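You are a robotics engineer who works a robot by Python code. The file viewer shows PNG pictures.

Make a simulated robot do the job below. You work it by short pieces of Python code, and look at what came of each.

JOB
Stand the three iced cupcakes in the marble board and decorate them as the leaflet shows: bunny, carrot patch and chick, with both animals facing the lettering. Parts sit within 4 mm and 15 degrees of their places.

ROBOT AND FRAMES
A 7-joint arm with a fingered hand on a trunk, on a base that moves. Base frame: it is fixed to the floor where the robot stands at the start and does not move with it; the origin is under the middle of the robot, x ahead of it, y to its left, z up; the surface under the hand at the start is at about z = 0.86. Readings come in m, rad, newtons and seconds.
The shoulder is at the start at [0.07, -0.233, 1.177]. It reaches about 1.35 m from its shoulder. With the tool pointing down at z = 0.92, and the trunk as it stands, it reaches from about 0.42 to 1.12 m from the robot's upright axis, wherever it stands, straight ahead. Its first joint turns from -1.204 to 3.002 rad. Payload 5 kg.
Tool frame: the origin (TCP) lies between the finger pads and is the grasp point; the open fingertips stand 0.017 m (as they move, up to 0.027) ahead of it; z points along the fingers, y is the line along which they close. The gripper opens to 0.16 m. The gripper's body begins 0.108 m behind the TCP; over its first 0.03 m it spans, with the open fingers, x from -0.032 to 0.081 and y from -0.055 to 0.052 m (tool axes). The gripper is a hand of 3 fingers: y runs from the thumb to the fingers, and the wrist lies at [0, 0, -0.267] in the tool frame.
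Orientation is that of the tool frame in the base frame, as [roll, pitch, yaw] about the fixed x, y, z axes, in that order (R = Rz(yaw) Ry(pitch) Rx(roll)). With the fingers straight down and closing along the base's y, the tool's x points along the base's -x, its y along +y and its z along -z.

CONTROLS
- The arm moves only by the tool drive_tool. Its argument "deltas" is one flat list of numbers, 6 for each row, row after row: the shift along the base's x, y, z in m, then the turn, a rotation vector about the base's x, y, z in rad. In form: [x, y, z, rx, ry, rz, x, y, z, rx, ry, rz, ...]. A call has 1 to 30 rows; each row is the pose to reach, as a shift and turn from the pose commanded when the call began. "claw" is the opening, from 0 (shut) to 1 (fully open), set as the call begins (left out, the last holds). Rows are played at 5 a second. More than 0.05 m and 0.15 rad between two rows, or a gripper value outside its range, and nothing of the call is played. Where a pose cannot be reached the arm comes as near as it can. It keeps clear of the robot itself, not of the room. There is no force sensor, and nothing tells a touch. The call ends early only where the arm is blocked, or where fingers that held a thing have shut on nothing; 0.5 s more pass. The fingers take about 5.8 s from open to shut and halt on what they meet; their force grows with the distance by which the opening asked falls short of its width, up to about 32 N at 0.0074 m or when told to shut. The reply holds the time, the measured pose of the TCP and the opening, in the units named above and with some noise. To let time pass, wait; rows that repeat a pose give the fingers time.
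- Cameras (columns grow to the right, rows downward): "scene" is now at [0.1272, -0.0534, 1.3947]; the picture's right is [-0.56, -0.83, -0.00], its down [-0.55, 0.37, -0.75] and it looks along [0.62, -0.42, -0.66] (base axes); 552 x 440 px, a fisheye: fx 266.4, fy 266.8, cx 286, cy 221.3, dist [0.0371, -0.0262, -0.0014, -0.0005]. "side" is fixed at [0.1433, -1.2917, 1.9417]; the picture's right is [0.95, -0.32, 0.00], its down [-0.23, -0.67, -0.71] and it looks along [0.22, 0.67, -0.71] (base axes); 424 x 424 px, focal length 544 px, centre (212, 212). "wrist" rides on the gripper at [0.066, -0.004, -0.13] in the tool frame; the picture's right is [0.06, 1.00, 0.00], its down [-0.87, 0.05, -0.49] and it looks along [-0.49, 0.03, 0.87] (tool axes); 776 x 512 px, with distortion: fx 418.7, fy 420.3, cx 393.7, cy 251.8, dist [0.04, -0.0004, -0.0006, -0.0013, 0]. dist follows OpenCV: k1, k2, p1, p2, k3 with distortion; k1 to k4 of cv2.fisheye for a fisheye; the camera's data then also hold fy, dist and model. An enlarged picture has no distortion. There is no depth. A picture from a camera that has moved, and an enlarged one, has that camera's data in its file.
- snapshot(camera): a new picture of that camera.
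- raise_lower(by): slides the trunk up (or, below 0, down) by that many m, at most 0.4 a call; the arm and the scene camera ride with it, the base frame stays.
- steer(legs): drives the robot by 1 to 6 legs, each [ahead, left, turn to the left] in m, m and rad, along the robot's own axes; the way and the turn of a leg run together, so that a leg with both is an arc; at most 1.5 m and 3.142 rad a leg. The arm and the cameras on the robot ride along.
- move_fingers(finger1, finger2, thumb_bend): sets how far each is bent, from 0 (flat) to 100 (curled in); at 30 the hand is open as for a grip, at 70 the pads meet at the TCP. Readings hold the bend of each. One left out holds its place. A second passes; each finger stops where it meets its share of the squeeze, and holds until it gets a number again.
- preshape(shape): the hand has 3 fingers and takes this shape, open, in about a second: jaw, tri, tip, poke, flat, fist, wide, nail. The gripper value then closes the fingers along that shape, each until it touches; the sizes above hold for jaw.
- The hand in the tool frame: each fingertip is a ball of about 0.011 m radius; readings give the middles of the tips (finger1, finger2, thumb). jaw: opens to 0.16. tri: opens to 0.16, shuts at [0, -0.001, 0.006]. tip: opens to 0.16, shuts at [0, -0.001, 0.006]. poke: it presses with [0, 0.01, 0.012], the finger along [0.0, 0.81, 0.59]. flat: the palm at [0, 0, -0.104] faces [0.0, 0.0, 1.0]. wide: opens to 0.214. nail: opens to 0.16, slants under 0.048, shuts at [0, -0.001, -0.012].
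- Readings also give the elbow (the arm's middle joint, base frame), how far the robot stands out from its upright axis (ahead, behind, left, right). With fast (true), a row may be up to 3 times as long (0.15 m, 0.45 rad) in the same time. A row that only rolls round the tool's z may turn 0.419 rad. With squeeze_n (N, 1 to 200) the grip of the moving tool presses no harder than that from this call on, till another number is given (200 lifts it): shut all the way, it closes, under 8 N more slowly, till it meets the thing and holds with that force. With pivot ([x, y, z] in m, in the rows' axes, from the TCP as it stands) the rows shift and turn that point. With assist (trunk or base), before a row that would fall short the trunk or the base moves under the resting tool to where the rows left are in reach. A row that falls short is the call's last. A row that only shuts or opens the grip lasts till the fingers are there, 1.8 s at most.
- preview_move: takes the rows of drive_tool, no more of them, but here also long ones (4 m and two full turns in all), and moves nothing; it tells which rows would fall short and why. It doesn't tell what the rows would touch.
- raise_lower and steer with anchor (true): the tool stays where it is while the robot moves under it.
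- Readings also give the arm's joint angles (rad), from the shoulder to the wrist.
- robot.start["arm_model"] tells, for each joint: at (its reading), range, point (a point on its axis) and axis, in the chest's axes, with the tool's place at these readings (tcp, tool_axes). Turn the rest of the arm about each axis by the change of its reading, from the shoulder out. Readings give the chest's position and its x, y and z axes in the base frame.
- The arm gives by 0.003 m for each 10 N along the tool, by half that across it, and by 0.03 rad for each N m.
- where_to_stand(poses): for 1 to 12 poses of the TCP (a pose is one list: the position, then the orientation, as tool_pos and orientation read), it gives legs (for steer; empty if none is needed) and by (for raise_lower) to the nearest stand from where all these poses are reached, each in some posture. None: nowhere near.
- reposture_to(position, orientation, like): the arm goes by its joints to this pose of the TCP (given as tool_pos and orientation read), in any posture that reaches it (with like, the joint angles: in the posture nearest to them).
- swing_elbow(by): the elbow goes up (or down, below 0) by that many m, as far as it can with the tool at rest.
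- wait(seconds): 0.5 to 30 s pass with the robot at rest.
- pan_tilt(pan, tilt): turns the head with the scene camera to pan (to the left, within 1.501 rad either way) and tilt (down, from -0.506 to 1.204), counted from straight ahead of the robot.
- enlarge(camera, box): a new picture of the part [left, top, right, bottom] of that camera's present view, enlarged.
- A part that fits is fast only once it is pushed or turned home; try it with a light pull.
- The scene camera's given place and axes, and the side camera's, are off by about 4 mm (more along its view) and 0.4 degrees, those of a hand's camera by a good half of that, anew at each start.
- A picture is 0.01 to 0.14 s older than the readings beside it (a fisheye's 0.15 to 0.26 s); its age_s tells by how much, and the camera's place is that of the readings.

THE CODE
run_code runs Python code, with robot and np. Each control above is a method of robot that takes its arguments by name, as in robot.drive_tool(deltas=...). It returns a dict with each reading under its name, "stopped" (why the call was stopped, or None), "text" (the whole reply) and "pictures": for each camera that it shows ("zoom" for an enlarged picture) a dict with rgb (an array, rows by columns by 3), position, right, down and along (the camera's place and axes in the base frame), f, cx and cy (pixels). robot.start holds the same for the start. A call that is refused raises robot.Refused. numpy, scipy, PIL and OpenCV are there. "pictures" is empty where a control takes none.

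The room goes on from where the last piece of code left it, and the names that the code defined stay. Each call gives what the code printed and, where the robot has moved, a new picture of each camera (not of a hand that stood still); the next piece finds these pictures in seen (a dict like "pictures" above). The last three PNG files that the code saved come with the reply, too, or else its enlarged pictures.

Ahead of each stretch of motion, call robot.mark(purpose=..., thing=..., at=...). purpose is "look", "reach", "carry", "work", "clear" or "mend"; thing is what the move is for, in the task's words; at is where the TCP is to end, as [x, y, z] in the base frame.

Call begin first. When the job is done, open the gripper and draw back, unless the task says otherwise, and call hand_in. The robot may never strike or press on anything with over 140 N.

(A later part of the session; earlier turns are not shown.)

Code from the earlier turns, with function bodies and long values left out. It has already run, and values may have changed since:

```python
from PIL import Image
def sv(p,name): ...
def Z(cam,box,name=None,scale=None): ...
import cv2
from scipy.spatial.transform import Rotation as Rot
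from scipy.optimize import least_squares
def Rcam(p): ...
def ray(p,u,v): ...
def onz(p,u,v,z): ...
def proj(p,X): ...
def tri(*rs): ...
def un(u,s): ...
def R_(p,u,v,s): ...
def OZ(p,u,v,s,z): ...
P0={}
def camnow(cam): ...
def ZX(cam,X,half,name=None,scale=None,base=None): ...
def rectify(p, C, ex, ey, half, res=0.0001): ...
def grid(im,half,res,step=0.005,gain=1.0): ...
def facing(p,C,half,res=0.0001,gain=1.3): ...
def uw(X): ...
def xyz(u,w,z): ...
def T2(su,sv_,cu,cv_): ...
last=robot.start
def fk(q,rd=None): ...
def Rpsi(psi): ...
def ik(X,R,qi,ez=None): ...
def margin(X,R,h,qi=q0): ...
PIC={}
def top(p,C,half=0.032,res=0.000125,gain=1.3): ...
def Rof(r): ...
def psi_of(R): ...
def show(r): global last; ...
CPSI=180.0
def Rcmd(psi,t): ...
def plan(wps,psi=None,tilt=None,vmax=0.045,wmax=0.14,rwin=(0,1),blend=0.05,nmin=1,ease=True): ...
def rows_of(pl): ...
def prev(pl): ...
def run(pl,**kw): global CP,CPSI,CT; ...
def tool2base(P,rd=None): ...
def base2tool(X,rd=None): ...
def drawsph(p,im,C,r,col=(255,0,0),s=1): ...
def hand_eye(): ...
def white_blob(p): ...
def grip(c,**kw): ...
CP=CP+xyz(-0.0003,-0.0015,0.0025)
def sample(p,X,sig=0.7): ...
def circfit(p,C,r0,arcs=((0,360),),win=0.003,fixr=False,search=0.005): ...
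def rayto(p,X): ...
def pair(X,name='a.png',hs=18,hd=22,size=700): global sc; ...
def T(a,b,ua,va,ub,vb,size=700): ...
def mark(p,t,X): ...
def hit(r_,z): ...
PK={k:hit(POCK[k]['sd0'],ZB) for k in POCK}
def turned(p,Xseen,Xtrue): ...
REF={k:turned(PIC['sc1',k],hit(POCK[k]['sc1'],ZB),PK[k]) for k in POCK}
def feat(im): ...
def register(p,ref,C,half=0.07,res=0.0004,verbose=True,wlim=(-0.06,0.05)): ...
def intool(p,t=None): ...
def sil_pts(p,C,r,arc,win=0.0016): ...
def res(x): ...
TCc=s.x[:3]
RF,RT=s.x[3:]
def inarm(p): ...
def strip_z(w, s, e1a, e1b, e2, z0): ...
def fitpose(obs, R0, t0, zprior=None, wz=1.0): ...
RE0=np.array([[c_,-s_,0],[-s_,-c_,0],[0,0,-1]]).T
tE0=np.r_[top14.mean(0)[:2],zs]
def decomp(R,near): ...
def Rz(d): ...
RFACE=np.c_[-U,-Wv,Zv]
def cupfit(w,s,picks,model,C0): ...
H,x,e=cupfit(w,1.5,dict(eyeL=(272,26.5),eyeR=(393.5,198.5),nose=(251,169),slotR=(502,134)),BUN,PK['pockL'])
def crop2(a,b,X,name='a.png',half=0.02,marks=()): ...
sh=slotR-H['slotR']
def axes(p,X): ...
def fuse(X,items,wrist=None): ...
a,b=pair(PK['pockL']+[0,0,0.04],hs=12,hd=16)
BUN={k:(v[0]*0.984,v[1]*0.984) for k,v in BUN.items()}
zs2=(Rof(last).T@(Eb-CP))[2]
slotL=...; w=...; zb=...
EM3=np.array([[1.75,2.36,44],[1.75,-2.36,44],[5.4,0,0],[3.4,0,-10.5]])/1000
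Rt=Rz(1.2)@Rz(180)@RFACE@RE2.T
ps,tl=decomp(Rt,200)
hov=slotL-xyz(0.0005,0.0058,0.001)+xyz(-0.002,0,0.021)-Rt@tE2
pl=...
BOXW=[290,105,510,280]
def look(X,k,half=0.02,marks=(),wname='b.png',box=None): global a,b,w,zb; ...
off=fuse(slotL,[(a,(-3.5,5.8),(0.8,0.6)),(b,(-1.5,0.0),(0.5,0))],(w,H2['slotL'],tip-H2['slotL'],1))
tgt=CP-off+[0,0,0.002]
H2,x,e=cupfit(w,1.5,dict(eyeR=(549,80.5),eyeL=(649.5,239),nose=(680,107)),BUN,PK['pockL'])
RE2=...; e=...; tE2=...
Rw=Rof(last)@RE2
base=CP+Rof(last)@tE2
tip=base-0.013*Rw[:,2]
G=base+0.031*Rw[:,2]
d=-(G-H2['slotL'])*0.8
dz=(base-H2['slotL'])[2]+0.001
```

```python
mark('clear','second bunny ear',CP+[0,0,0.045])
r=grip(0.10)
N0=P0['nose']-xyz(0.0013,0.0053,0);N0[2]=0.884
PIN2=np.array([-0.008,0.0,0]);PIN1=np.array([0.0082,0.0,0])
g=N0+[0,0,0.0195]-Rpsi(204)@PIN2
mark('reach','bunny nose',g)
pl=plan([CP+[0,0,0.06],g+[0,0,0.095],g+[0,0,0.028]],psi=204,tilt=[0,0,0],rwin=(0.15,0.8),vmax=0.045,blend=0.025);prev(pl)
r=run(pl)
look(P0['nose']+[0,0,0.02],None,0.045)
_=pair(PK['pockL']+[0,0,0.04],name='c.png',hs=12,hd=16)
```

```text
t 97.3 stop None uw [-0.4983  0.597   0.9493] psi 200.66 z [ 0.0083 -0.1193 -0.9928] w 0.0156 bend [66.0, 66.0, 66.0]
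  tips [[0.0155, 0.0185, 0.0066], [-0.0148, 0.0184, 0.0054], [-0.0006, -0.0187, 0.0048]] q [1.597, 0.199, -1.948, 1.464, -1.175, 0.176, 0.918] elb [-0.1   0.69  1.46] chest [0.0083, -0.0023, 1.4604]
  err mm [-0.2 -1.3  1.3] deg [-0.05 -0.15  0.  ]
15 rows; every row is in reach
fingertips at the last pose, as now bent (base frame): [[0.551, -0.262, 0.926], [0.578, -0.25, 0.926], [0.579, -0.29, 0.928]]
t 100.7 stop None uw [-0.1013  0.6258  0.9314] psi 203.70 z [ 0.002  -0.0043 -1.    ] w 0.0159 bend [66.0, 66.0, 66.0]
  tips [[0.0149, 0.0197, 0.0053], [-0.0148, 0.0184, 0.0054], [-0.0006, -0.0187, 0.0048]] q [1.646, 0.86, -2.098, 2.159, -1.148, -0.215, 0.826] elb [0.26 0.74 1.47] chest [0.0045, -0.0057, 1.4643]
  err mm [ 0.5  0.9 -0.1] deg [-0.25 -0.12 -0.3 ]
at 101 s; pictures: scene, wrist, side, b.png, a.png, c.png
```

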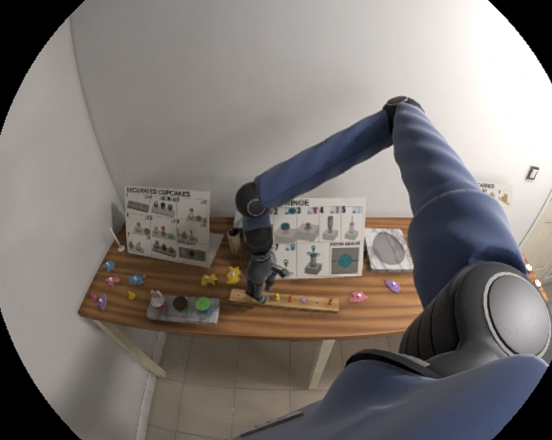

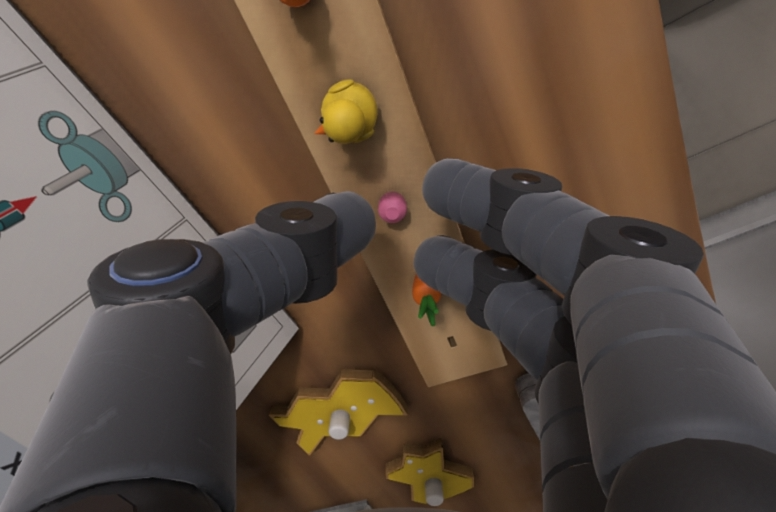

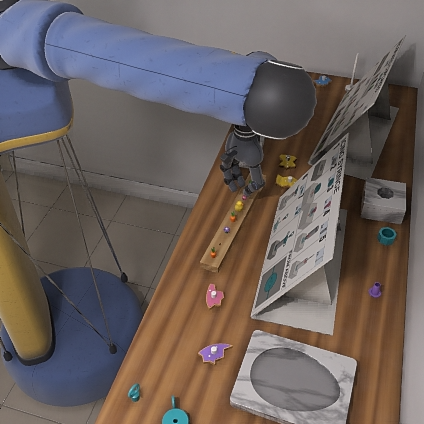

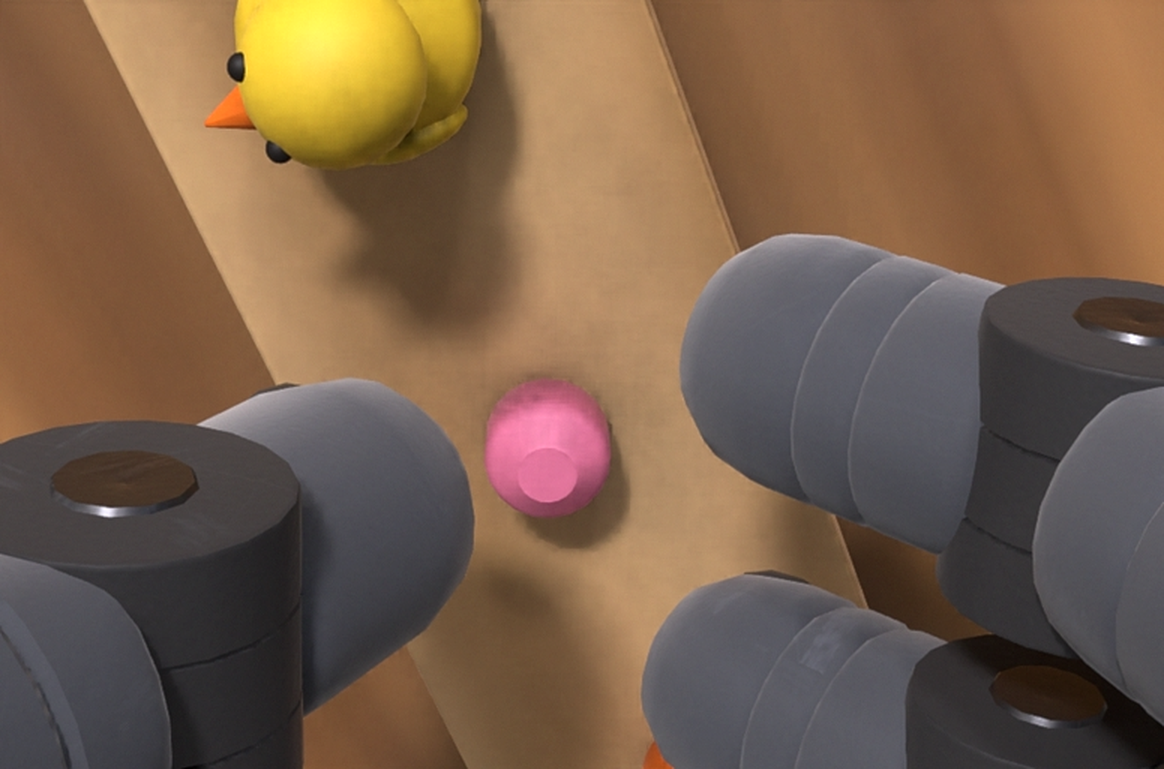

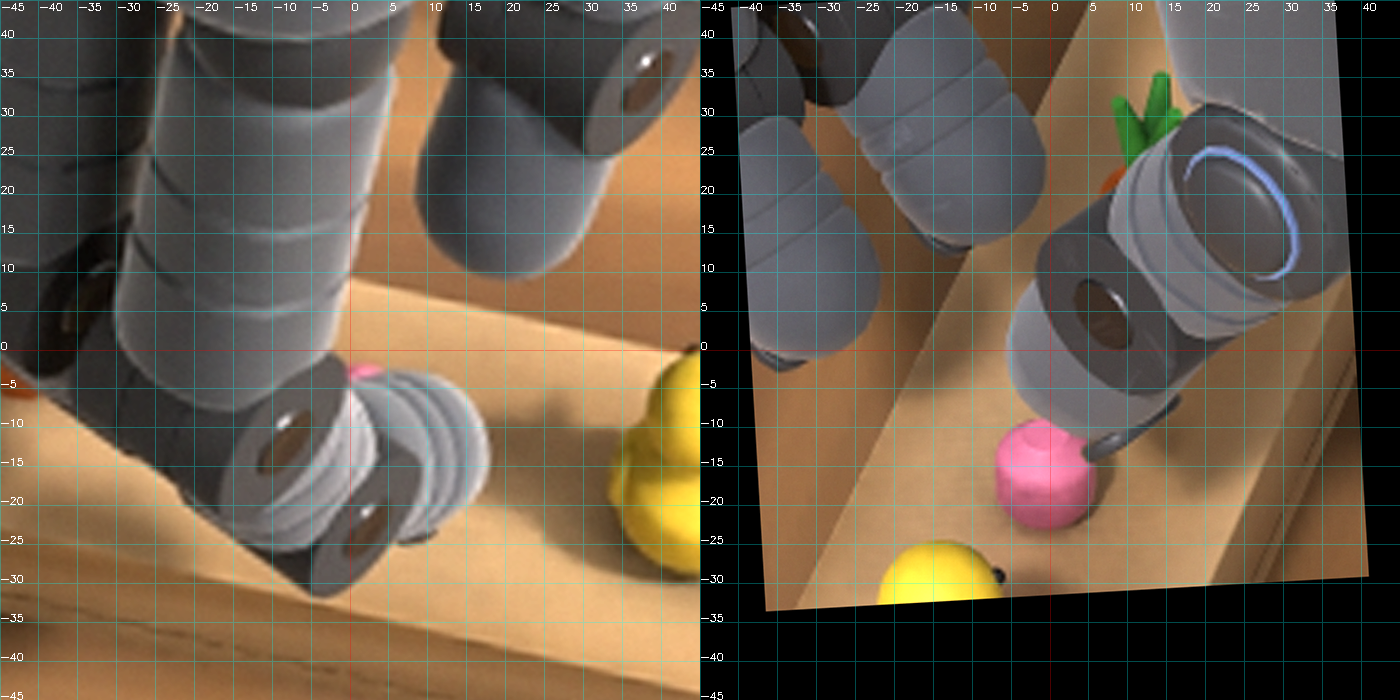

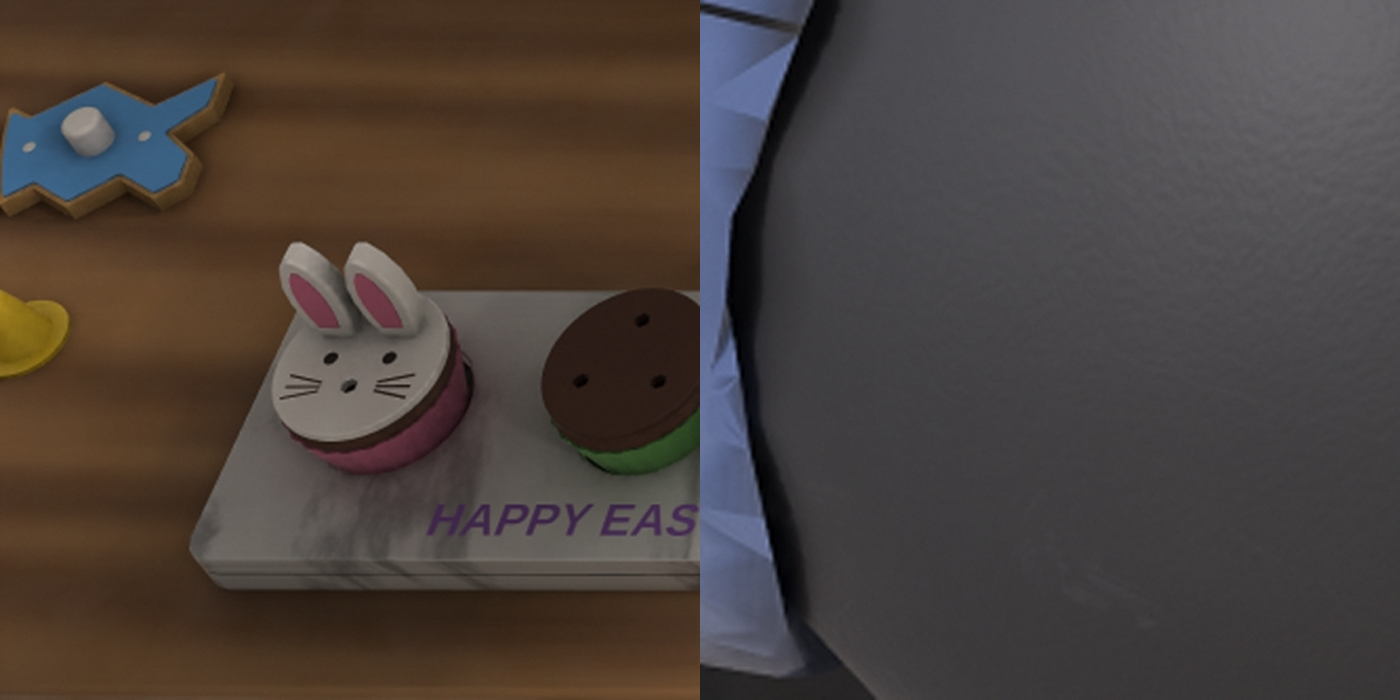

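```python
z2=strip_z(w,1.5,(83,0),(468,768),(738,250),0.885);z2b=strip_z(w,1.5,(83,0),(468,768),(868,606),0.885);print(z2,z2b)
zS=0.5*(0.884+(z2+z2b)/2)
Nc=OZ(w,548.5,447,1.5,zS+0.0065);Nt=OZ(w,547,475,1.5,zS+0.013);print(uw(Nc),uw(Nt),uw(N0))
print('dia',np.linalg.norm(OZ(w,486,452,1.5,zS+0.008)-OZ(w,611,452,1.5,zS+0.008)))
g=np.r_[Nc[:2],zS+0.017]-Rpsi(204)@PIN2;print(uw(g-CP))
r=run(plan([np.r_[g[:2],CP[2]-0.006],g],vmax=0.008,blend=0.004))
BOXW=[290,140,510,315]
look(P0['nose']+[0,0,0.005],None,0.035)
```

```text
0.885191123195142 0.8860747485638416
[-0.1072  0.6299  0.8913] [-0.1073  0.6301  0.8978] [-0.1087  0.6291  0.884 ]
dia 0.012587173724708972
[ 0.0015  0.0007 -0.0297]
t 102.2 stop None uw [-0.1     0.6241  0.9034] psi 203.70 z [ 0.002  -0.0043 -1.    ] w 0.0159 bend [66.0, 66.0, 66.0]
  tips [[0.0149, 0.0197, 0.0053], [-0.0148, 0.0184, 0.0054], [-0.0006, -0.0187, 0.0048]] q [1.62, 0.85, -2.124, 2.135, -1.112, -0.241, 0.803] elb [0.26 0.74 1.46] chest [0.0063, -0.0073, 1.4575]
  err mm [ 0.4 -1.6  1.6] deg [-0.25 -0.12 -0.3 ]
at 102 s; pictures: scene, wrist, side, b.png, a.png
```

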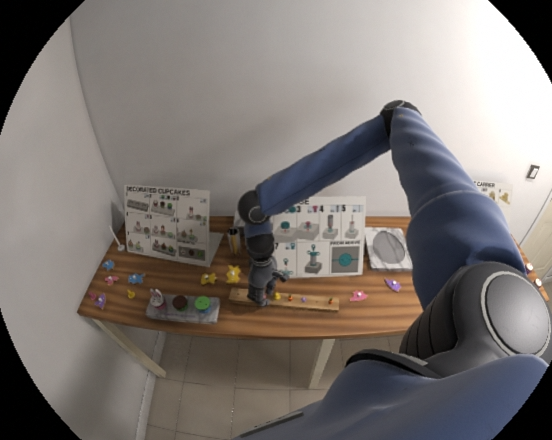

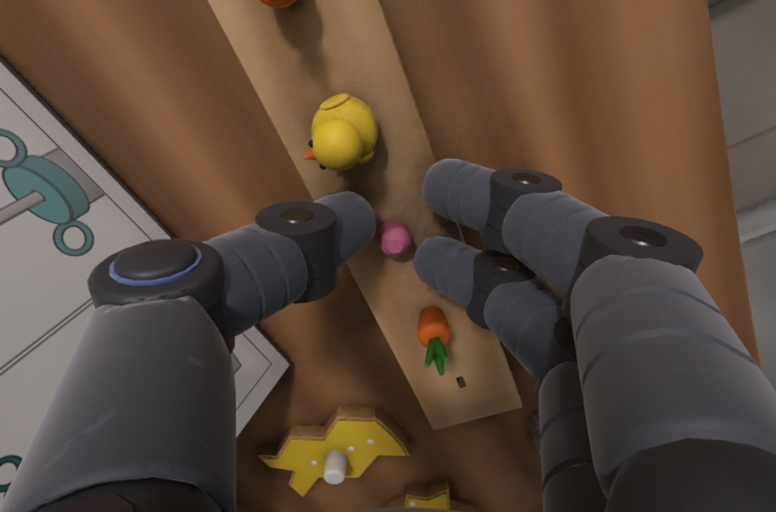

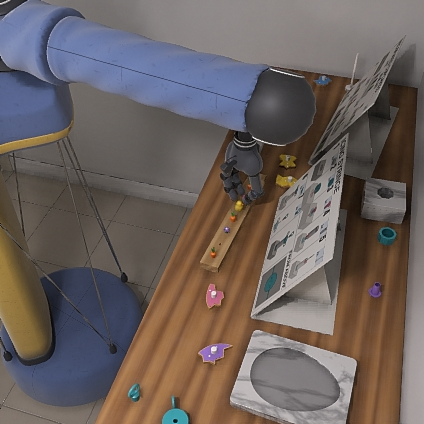

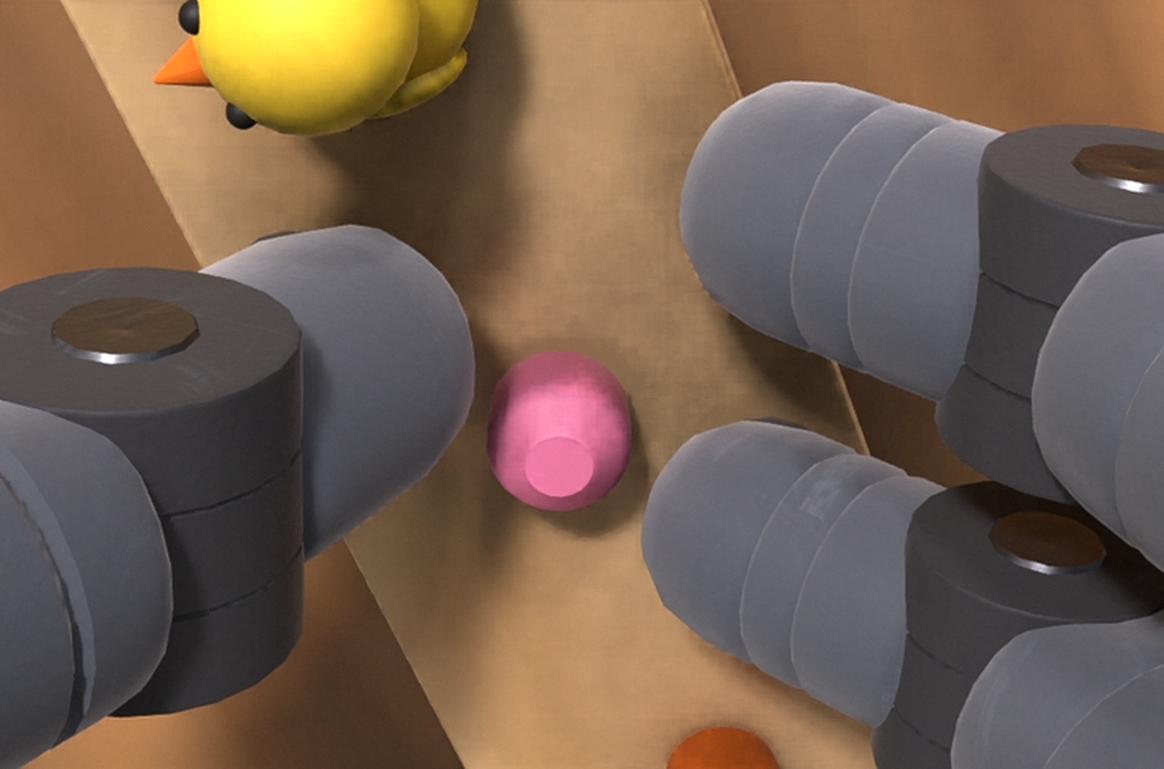

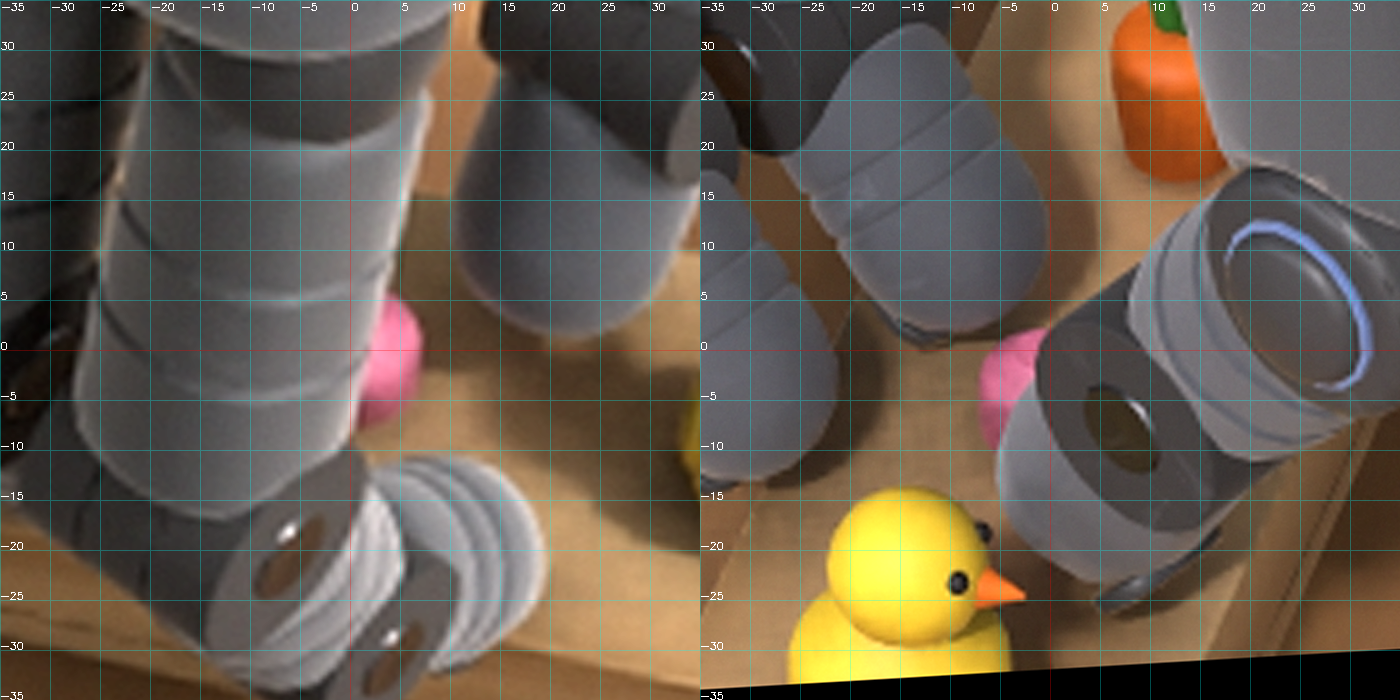

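```python
wt=intool(zb,TCc)
zt=strip_z(wt,1.5,(61,0),(466,768),(741,92),0.017);zt2=strip_z(wt,1.5,(61,0),(466,768),(868,450),0.017);print(zt,zt2)
def along(w,u,v,s,p,X,ref,refxy,xy):
    # point on the wrist ray that the fixed camera p sees at xy, given tool points ref seen at refxy
    o,d=R_(w,u,v,s);ex,ey,_=axes(p,X);M=np.array([ex,ey]);R=Rof(last)
    c=np.mean([np.array(q)/1000-M@(CP+R@np.array(t)) for t,q in zip(ref,refxy)],0)
    y=np.array(xy)/1000-c-M@o;k=(M@d)@y/((M@d)@(M@d));print('  miss',(M@d*k-y)*1000)
    return R.T@(o+k*d-CP)
print(OZ(wt,559.5,430,1.5,(zt+zt2)/2-0.0065))
print(along(w,559.5,430,1.5,b,P0['nose'],[[-0.015,0.0182,0.006],[0,-0.0202,0.0047]],[(-10.6,11.8),(6.8,-11.2)],(-0.8,-4.4)))
```

```text
0.017019701366237178 0.01714058519988379
[-0.0074 -0.0004  0.0106]
  miss [-0.524  -0.3769]
[-0.0092 -0.0003  0.0139]
at 102 s; pictures: none, as the robot has not moved
```

```python
def wrist_tips(zb_,guess):
    p=intool(zb_,TCc);out=[]
    for i,C in enumerate(np.array(guess)):
        rr=RT if i==2 else RF;V=sil_pts(p,C,rr,(-45,100) if i==2 else (85,235),win=0.0025)
        s2=least_squares(lambda x:np.linalg.norm(np.cross(np.r_[x[:2],C[2]]-TCc,V),axis=1)-rr,C[:2],loss='cauchy',f_scale=0.0002);out.append(np.r_[s2.x,C[2]])
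    return np.array(out)
tp=wrist_tips(zb,[[0.015,0.018,0.006],[-0.015,0.018,0.006],[0,-0.02,0.0045]]);print(tp)
R=Rof(last);Xt=CP+tp@R.T+xyz(0.0,0.005,0.002)
arcs=[(-70,40),(-80,40),(160,260)]
Vs=[sil_pts(b,Xt[i],[RF,RF,RT][i],arcs[i],win=0.003) for i in range(3)]
ex,ey,dd=axes(b,P0['nose'])
def f(x): return np.concatenate([np.linalg.norm(np.cross(Xt[i]+x[0]*ex+x[1]*ey-b['position'],Vs[i]),axis=1)-[RF,RF,RT][i] for i in range(3)])
s=least_squares(f,[0,0],loss='cauchy',f_scale=0.0003,x_scale=0.001);print(s.x,np.median(np.abs(s.fun)))
Xt2=Xt+s.x[0]*ex+s.x[1]*ey
im=cv2.resize(b['rgb'],(848,848),interpolation=cv2.INTER_CUBIC)
for i in range(3): drawsph(b,im,Xt2[i],[RF,RF,RT][i],s=2)
p0=PIC['sd0','nose'];rgb=p0['rgb'].astype(int);m=((rgb[...,2]-rgb[...,1])>0)&(rgb[...,0]-rgb[...,1]>25)
n_,lab,st,cen=cv2.connectedComponentsWithStats(m.astype(np.uint8));k=1+st[1:,4].argmax();print(st[k],cen[k])
o,d=ray(p0,*cen[k]);Nside=o+d*np.linalg.norm(P0['nose']-o);drawsph(b,im,Nside,0.0066,(0,255,0),s=2)
Image.fromarray(np.clip(im*1.5,0,255).astype(np.uint8)).save('a.png')
M=np.array([ex,ey])*1000
print(along(w,559.5,430,1.5,b,P0['nose'],tp,[M@(X-Nside) for X in Xt2],(0,0)))
```

```text
[[ 0.016   0.0178  0.006 ]
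 [-0.0143  0.0174  0.006 ]
 [ 0.0003 -0.02    0.0045]]
[-0.0022 -0.0001] 0.0003545179640062762
[ 176  235   61   67 3367] [205.6825 267.8767]
  miss [0.1672 0.1202]
[-0.0097 -0.0003  0.0149]
at 102 s; pictures: a.png
```

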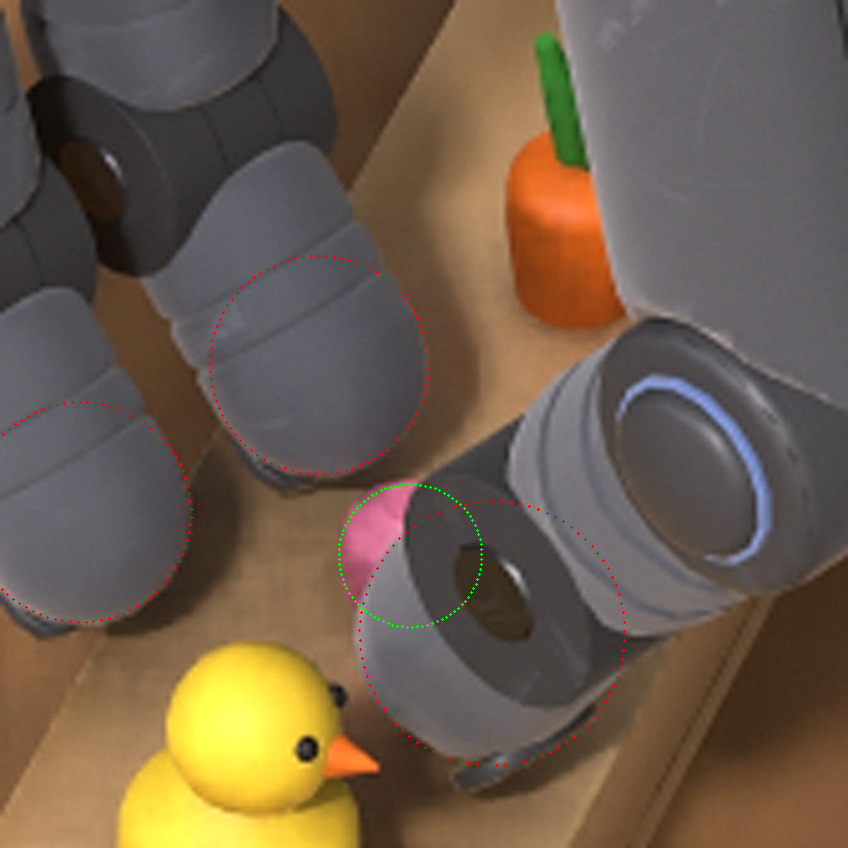

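```python
def fit_tips(p,tp,arcs,off0):
    R=Rof(last);Xt=CP+tp@R.T+off0;ex,ey,dd=axes(p,Xt.mean(0));rad=[RF,RF,RT]
    for win in (0.004,0.0015):
        Vs={i:sil_pts(p,Xt[i],rad[i],arcs[i],win=win) for i in arcs}
        f=lambda x:np.concatenate([np.linalg.norm(np.cross(Xt[i]+x[0]*ex+x[1]*ey-p['position'],Vs[i]),axis=1)-rad[i] for i in arcs])
        s=least_squares(f,[0,0],loss='cauchy',f_scale=0.0004,x_scale=0.001);Xt=Xt+s.x[0]*ex+s.x[1]*ey
    return Xt
Xa=fit_tips(a,tp,{0:(-50,70),2:(170,320)},xyz(0.0,0.005,0.002))
ex,ey,dd=axes(a,P0['nose']);C=P0['nose']+[0,0,0.005]+0.0007*ex-0.0008*ey
V=sil_pts(a,C,0.0066,(-85,55),win=0.0015)
s=least_squares(lambda x:np.linalg.norm(np.cross(C+x[0]*ex+x[1]*ey-a['position'],V),axis=1)-0.0066,[0,0],x_scale=0.001);Na=C+s.x[0]*ex+s.x[1]*ey
M=np.array([ex,ey])*1000
print(along(w,559.5,430,1.5,a,P0['nose'],tp,[M@(X-Na) for X in Xa],(0,0)))
# fixed cameras only
A=[];y=[]
for p,Xs,Nn in ((a,Xa,Na),(b,Xt2,Nside)):
    ex,ey,dd=axes(p,P0['nose']);A+=[ex,ey];y+=[ex@(Nn-Xs[2]),ey@(Nn-Xs[2])]
s=np.linalg.lstsq(np.array(A),np.array(y),rcond=None);print(Rof(last).T@s[0]+tp[2],np.sqrt(s[1]))
im=cv2.resize(a['rgb'],(1656,1656),interpolation=cv2.INTER_CUBIC)
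for i in range(3): drawsph(a,im,Xa[i],[RF,RF,RT][i],s=3)
drawsph(a,im,Na,0.0066,(0,255,0),s=3)
Image.fromarray(np.clip(im[500:1200,500:1200]*1.5,0,255).astype(np.uint8)).save('a.png')
```

```text
miss [ 0.0953 -0.1401]
[-0.0111 -0.0002  0.0177]
[-0.0105  0.0006  0.0161] [0.0002]
at 102 s; pictures: a.png
```

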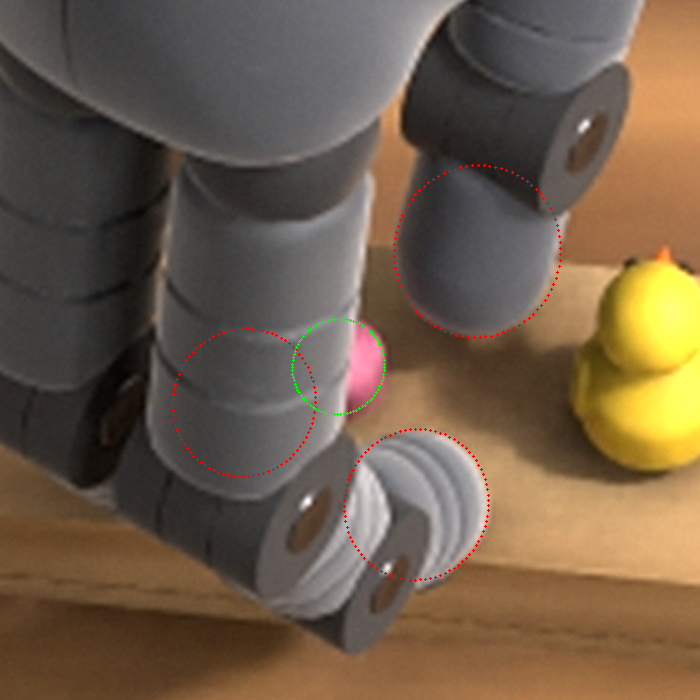

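```python
TCold=TCc.copy();TCc=TCc+4.7/139.5*(np.array([0,0,0.0058])-TCc);RF*=0.966;RT*=0.966;print(TCc)
r=run(plan([CP+Rpsi(204)@np.array([-0.0019,0,0.0045])],vmax=0.003))
look(P0['nose']+[0,0,0.005],None,0.035)
def pink_centre(p):
    rgb=p['rgb'].astype(int);m=((rgb[...,2]-rgb[...,1])>8)&(rgb[...,0]-rgb[...,1]>25)
    m=cv2.morphologyEx(m.astype(np.uint8),cv2.MORPH_CLOSE,np.ones((5,5),np.uint8))
    n_,lab,st,cen=cv2.connectedComponentsWithStats(m);k=1+st[1:,4].argmax();return cen[k],st[k]
c,st=pink_centre(zb);print(c*1.5,st)
nt=onz(intool(zb,TCc),*c,0.011);print(nt)
```

```text
[ 0.0653 -0.0053 -0.129 ]
t 103.0 stop None uw [-0.102   0.6257  0.9001] psi 203.70 z [ 0.0031 -0.0026 -1.    ] w 0.0164 bend [66.0, 67.0, 66.0]
  tips [[0.015, 0.0172, 0.006], [-0.0148, 0.0184, 0.0054], [-0.0006, -0.0187, 0.0048]] q [1.614, 0.848, -2.122, 2.128, -1.11, -0.243, 0.799] elb [0.25 0.74 1.46] chest [0.0044, -0.0069, 1.4574]
  err mm [-0.1 -1.   2.8] deg [-0.15 -0.18 -0.3 ]
[558.599  434.5935] [ 327  236   94  105 7560]
[-0.0079 -0.0004  0.011 ]
at 103 s; pictures: scene, wrist, side, b.png, a.png
```

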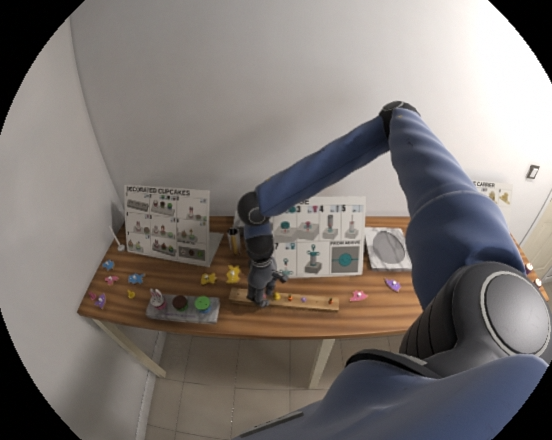

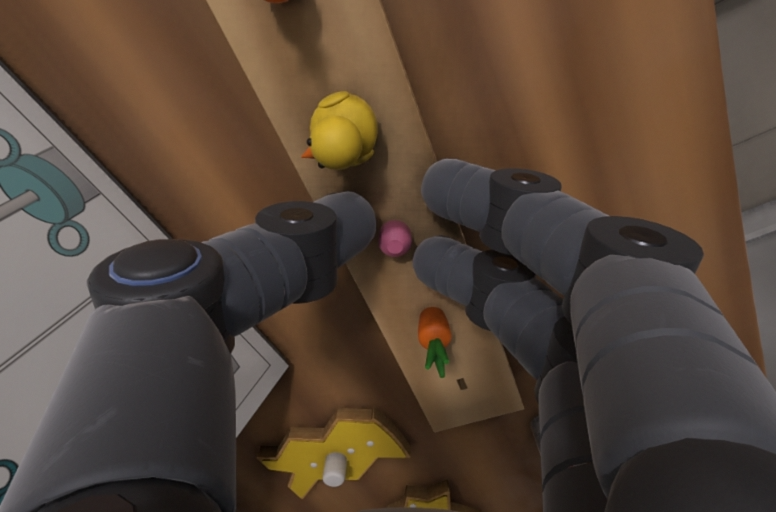

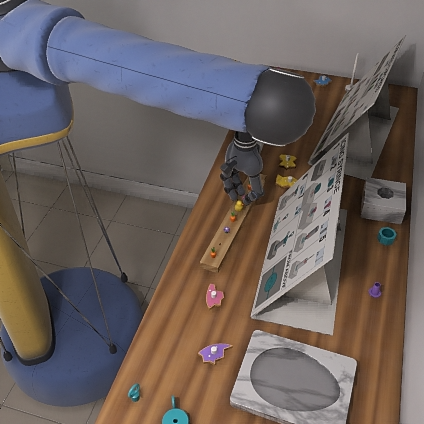

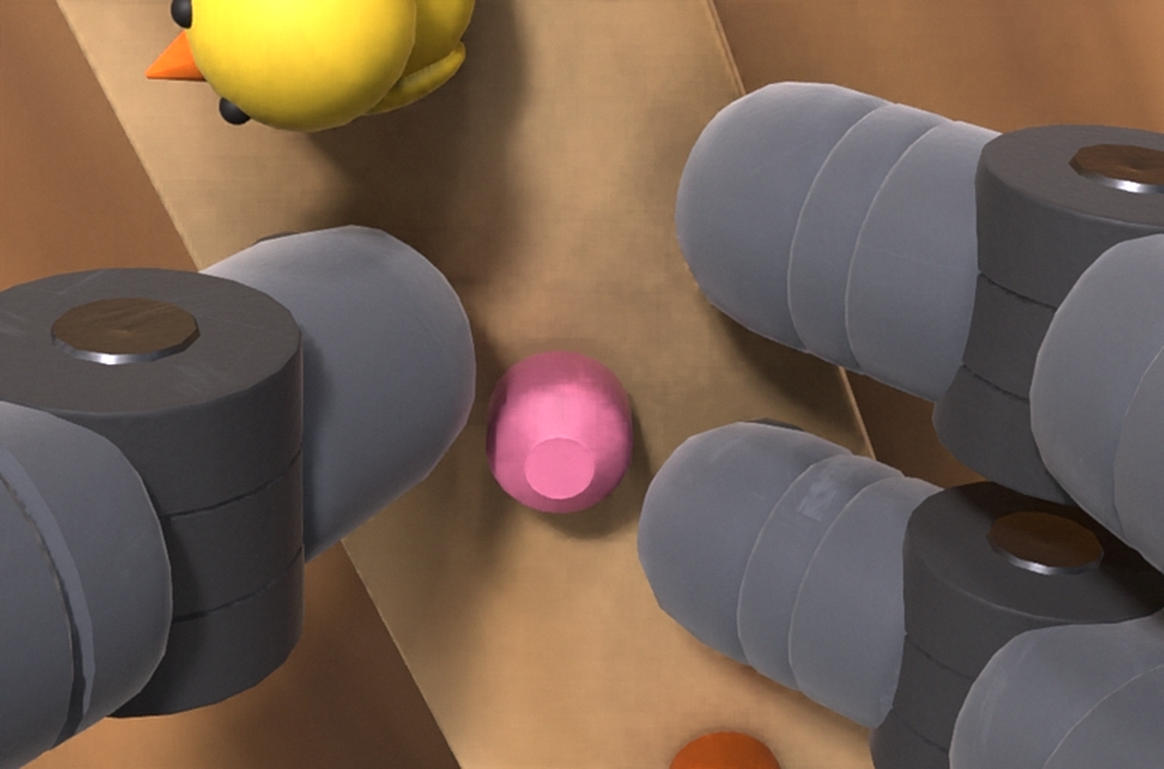

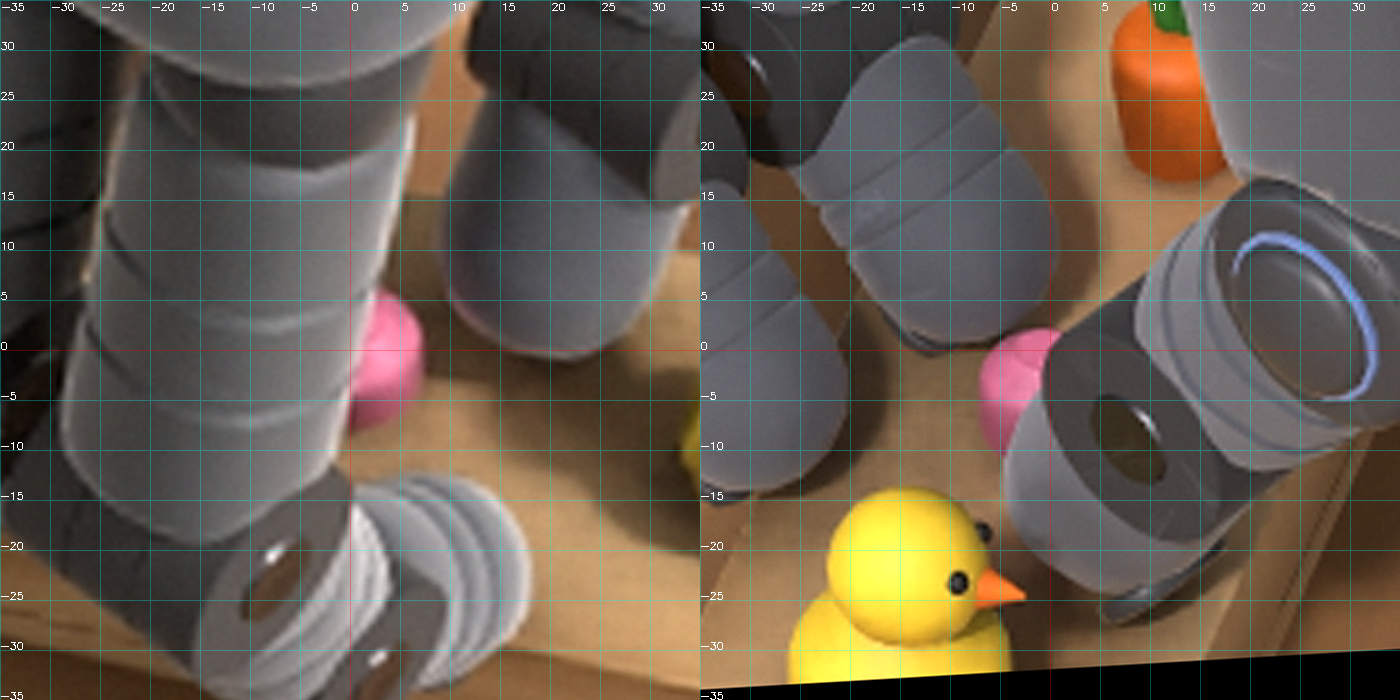

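```python
r=grip(0,squeeze_n=5)
PIC['w25','nose']=Z('wrist',BOXW,'c.png')
noseH=PK['pockL']+xyz(-0.0005,-0.0095,0.030)
mark('carry','bunny nose',noseH-xyz(0.002,0.004,0.004)+[0,0,0.019]-Rpsi(162)@PIN2)
r=run(plan([CP+[0,0,0.024]],vmax=0.006))
look(P0['nose']+[0,0,0.015],None,0.035)
```

```text
t 104.5 stop None uw [-0.1023  0.6255  0.9002] psi 203.98 z [-0.0003 -0.0005 -1.    ] w 0.0029 bend [71.0, 69.0, 69.0]
  tips [[0.0146, 0.0068, 0.0045], [-0.0147, 0.0128, 0.006], [0.0002, -0.0133, 0.0045]] q [1.614, 0.85, -2.122, 2.129, -1.108, -0.244, 0.798] elb [0.25 0.75 1.46] chest [0.0047, -0.0068, 1.4573]
  err mm [-0.3 -1.2  2.9] deg [-0.03  0.02 -0.02]
t: 106.4
tool_pos: [0.5734, -0.2727, 0.9221]
orientation: [3.141, -0.003, -2.726]
grip_width: 0.0
shape: tip
bend: [72.0, 71.0, 70.0]
fingertips: [[0.0145, 0.0063, 0.0062], [-0.0146, 0.0077, 0.0063], [0.0004, -0.0088, 0.0034]]
joint angles: [1.639, 0.855, -2.11, 2.145, -1.133, -0.222, 0.813]
elbow: [0.4638, -0.6347, 1.4725]
joints allow a turn about the tool's z of: [2.094, -3.84]
trunk travel left (down, up): [-0.853, 0.087]
robot x, y, heading: [0.0019, 0.0017, -0.003]
stands out: [0.665, 0.28, 0.28, 0.737]
chest position: [0.0066, -0.0055, 1.4629]
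chest axes: [[1.0, 0.0, -0.0041], [0.0, 1.0, 0.0044], [0.0041, -0.0044, 1.0]]
head pan, tilt: [-0.6, 0.716]
stopped in row 7: the held thing left the tool; the commanded pose is now the measured one
t 106.4 stop stopped in row 7: the held thing left the tool; the commanded pose is now the measured one uw [-0.1022  0.6267  0.9221] psi 203.81 z [ 0.0022 -0.0021 -1.    ] w 0.0 bend [72.0, 71.0, 70.0]
  tips [[0.0145, 0.0063, 0.0062], [-0.0146, 0.0077, 0.0063], [0.0004, -0.0088, 0.0034]] q [1.639, 0.855, -2.11, 2.145, -1.133, -0.222, 0.813] elb [0.26 0.74 1.47] chest [0.0066, -0.0055, 1.4629]
  err mm [-0.3 -0.   0.8] deg [-0.12 -0.13 -0.19]
at 106 s; pictures: scene, wrist, side, c.png, b.png, a.png
```

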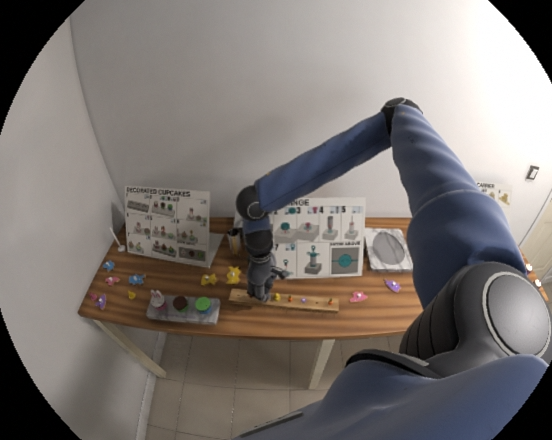

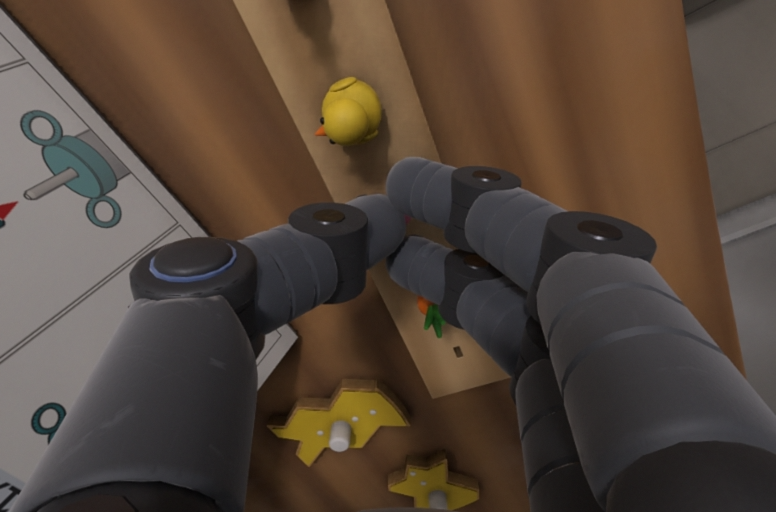

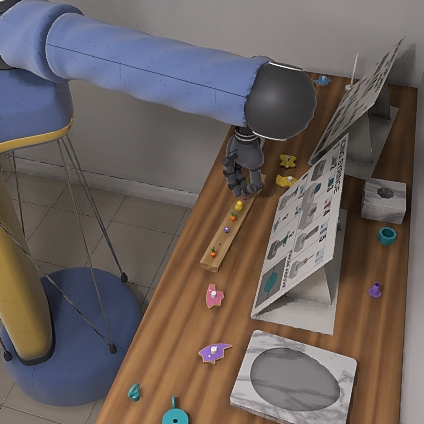

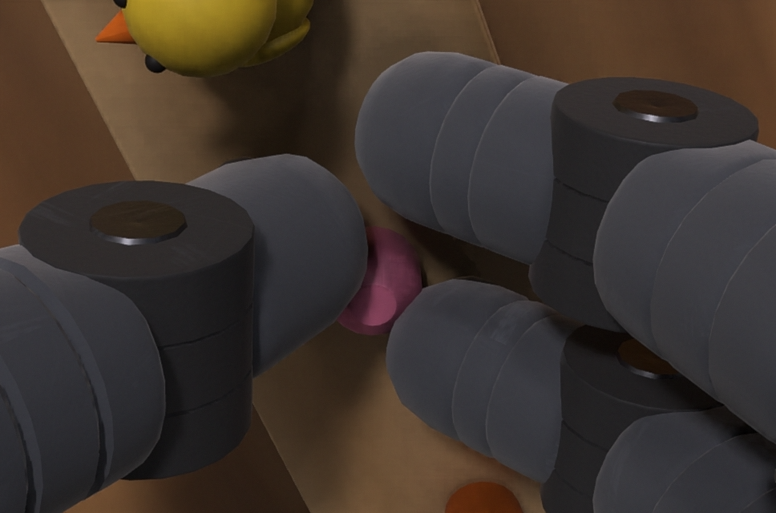

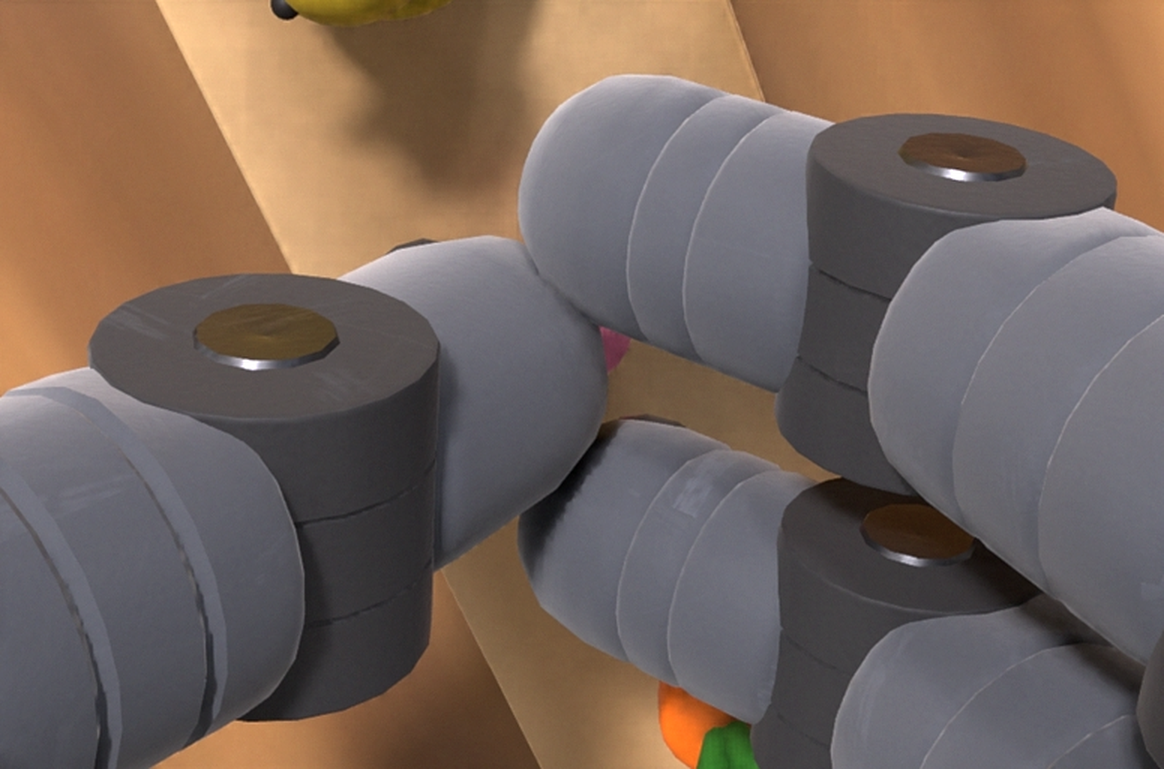

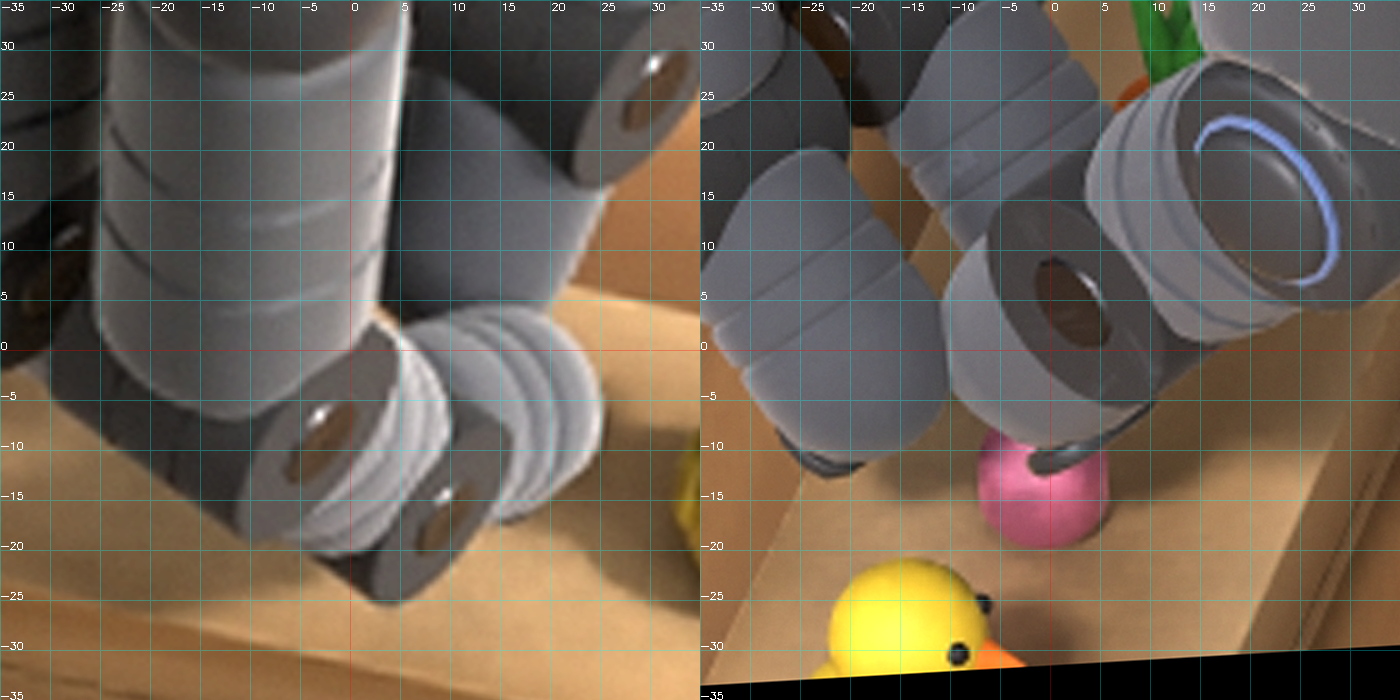

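```python
mark('mend','bunny nose',CP-[0,0,0.04])
r=show(robot.preshape(shape='nail'))
r=run(plan([CP-[0,0,0.016]],nmin=22,ease=False),claw=0.11,squeeze_n=200)
BOXW=[270,150,530,350]
look(P0['nose']+[0,0,0.02],None,0.045)
_=pair(P0['nose']+[0,0,0.03],name='c.png',hs=12,hd=28)
```

```text
t 107.3 stop None uw [-0.1021  0.6265  0.9222] psi 203.81 z [ 0.0022 -0.0021 -1.    ] w 0.1598 bend [33.0, 32.0, 31.0]
  tips [[0.0149, 0.0835, 0.0082], [-0.0152, 0.0873, 0.0076], [-0.0003, -0.0876, 0.0067]] q [1.639, 0.855, -2.11, 2.147, -1.133, -0.222, 0.813] elb [0.26 0.74 1.47] chest [0.0065, -0.0057, 1.4629]
t 114.3 stop None uw [-0.1008  0.6262  0.9068] psi 203.81 z [ 0.0022 -0.0021 -1.    ] w 0.0184 bend [71.0, 71.0, 56.0]
  tips [[0.0146, 0.0189, -0.0121], [-0.015, 0.0185, -0.012], [0.0, -0.0207, -0.013]] q [1.611, 0.852, -2.114, 2.129, -1.117, -0.241, 0.799] elb [0.26 0.74 1.46] chest [0.0065, -0.0057, 1.4629]
  err mm [ 1.2 -0.5  1.5] deg [-0.12 -0.13 -0.19]
at 114 s; pictures: scene, wrist, side, b.png, a.png, c.png
```

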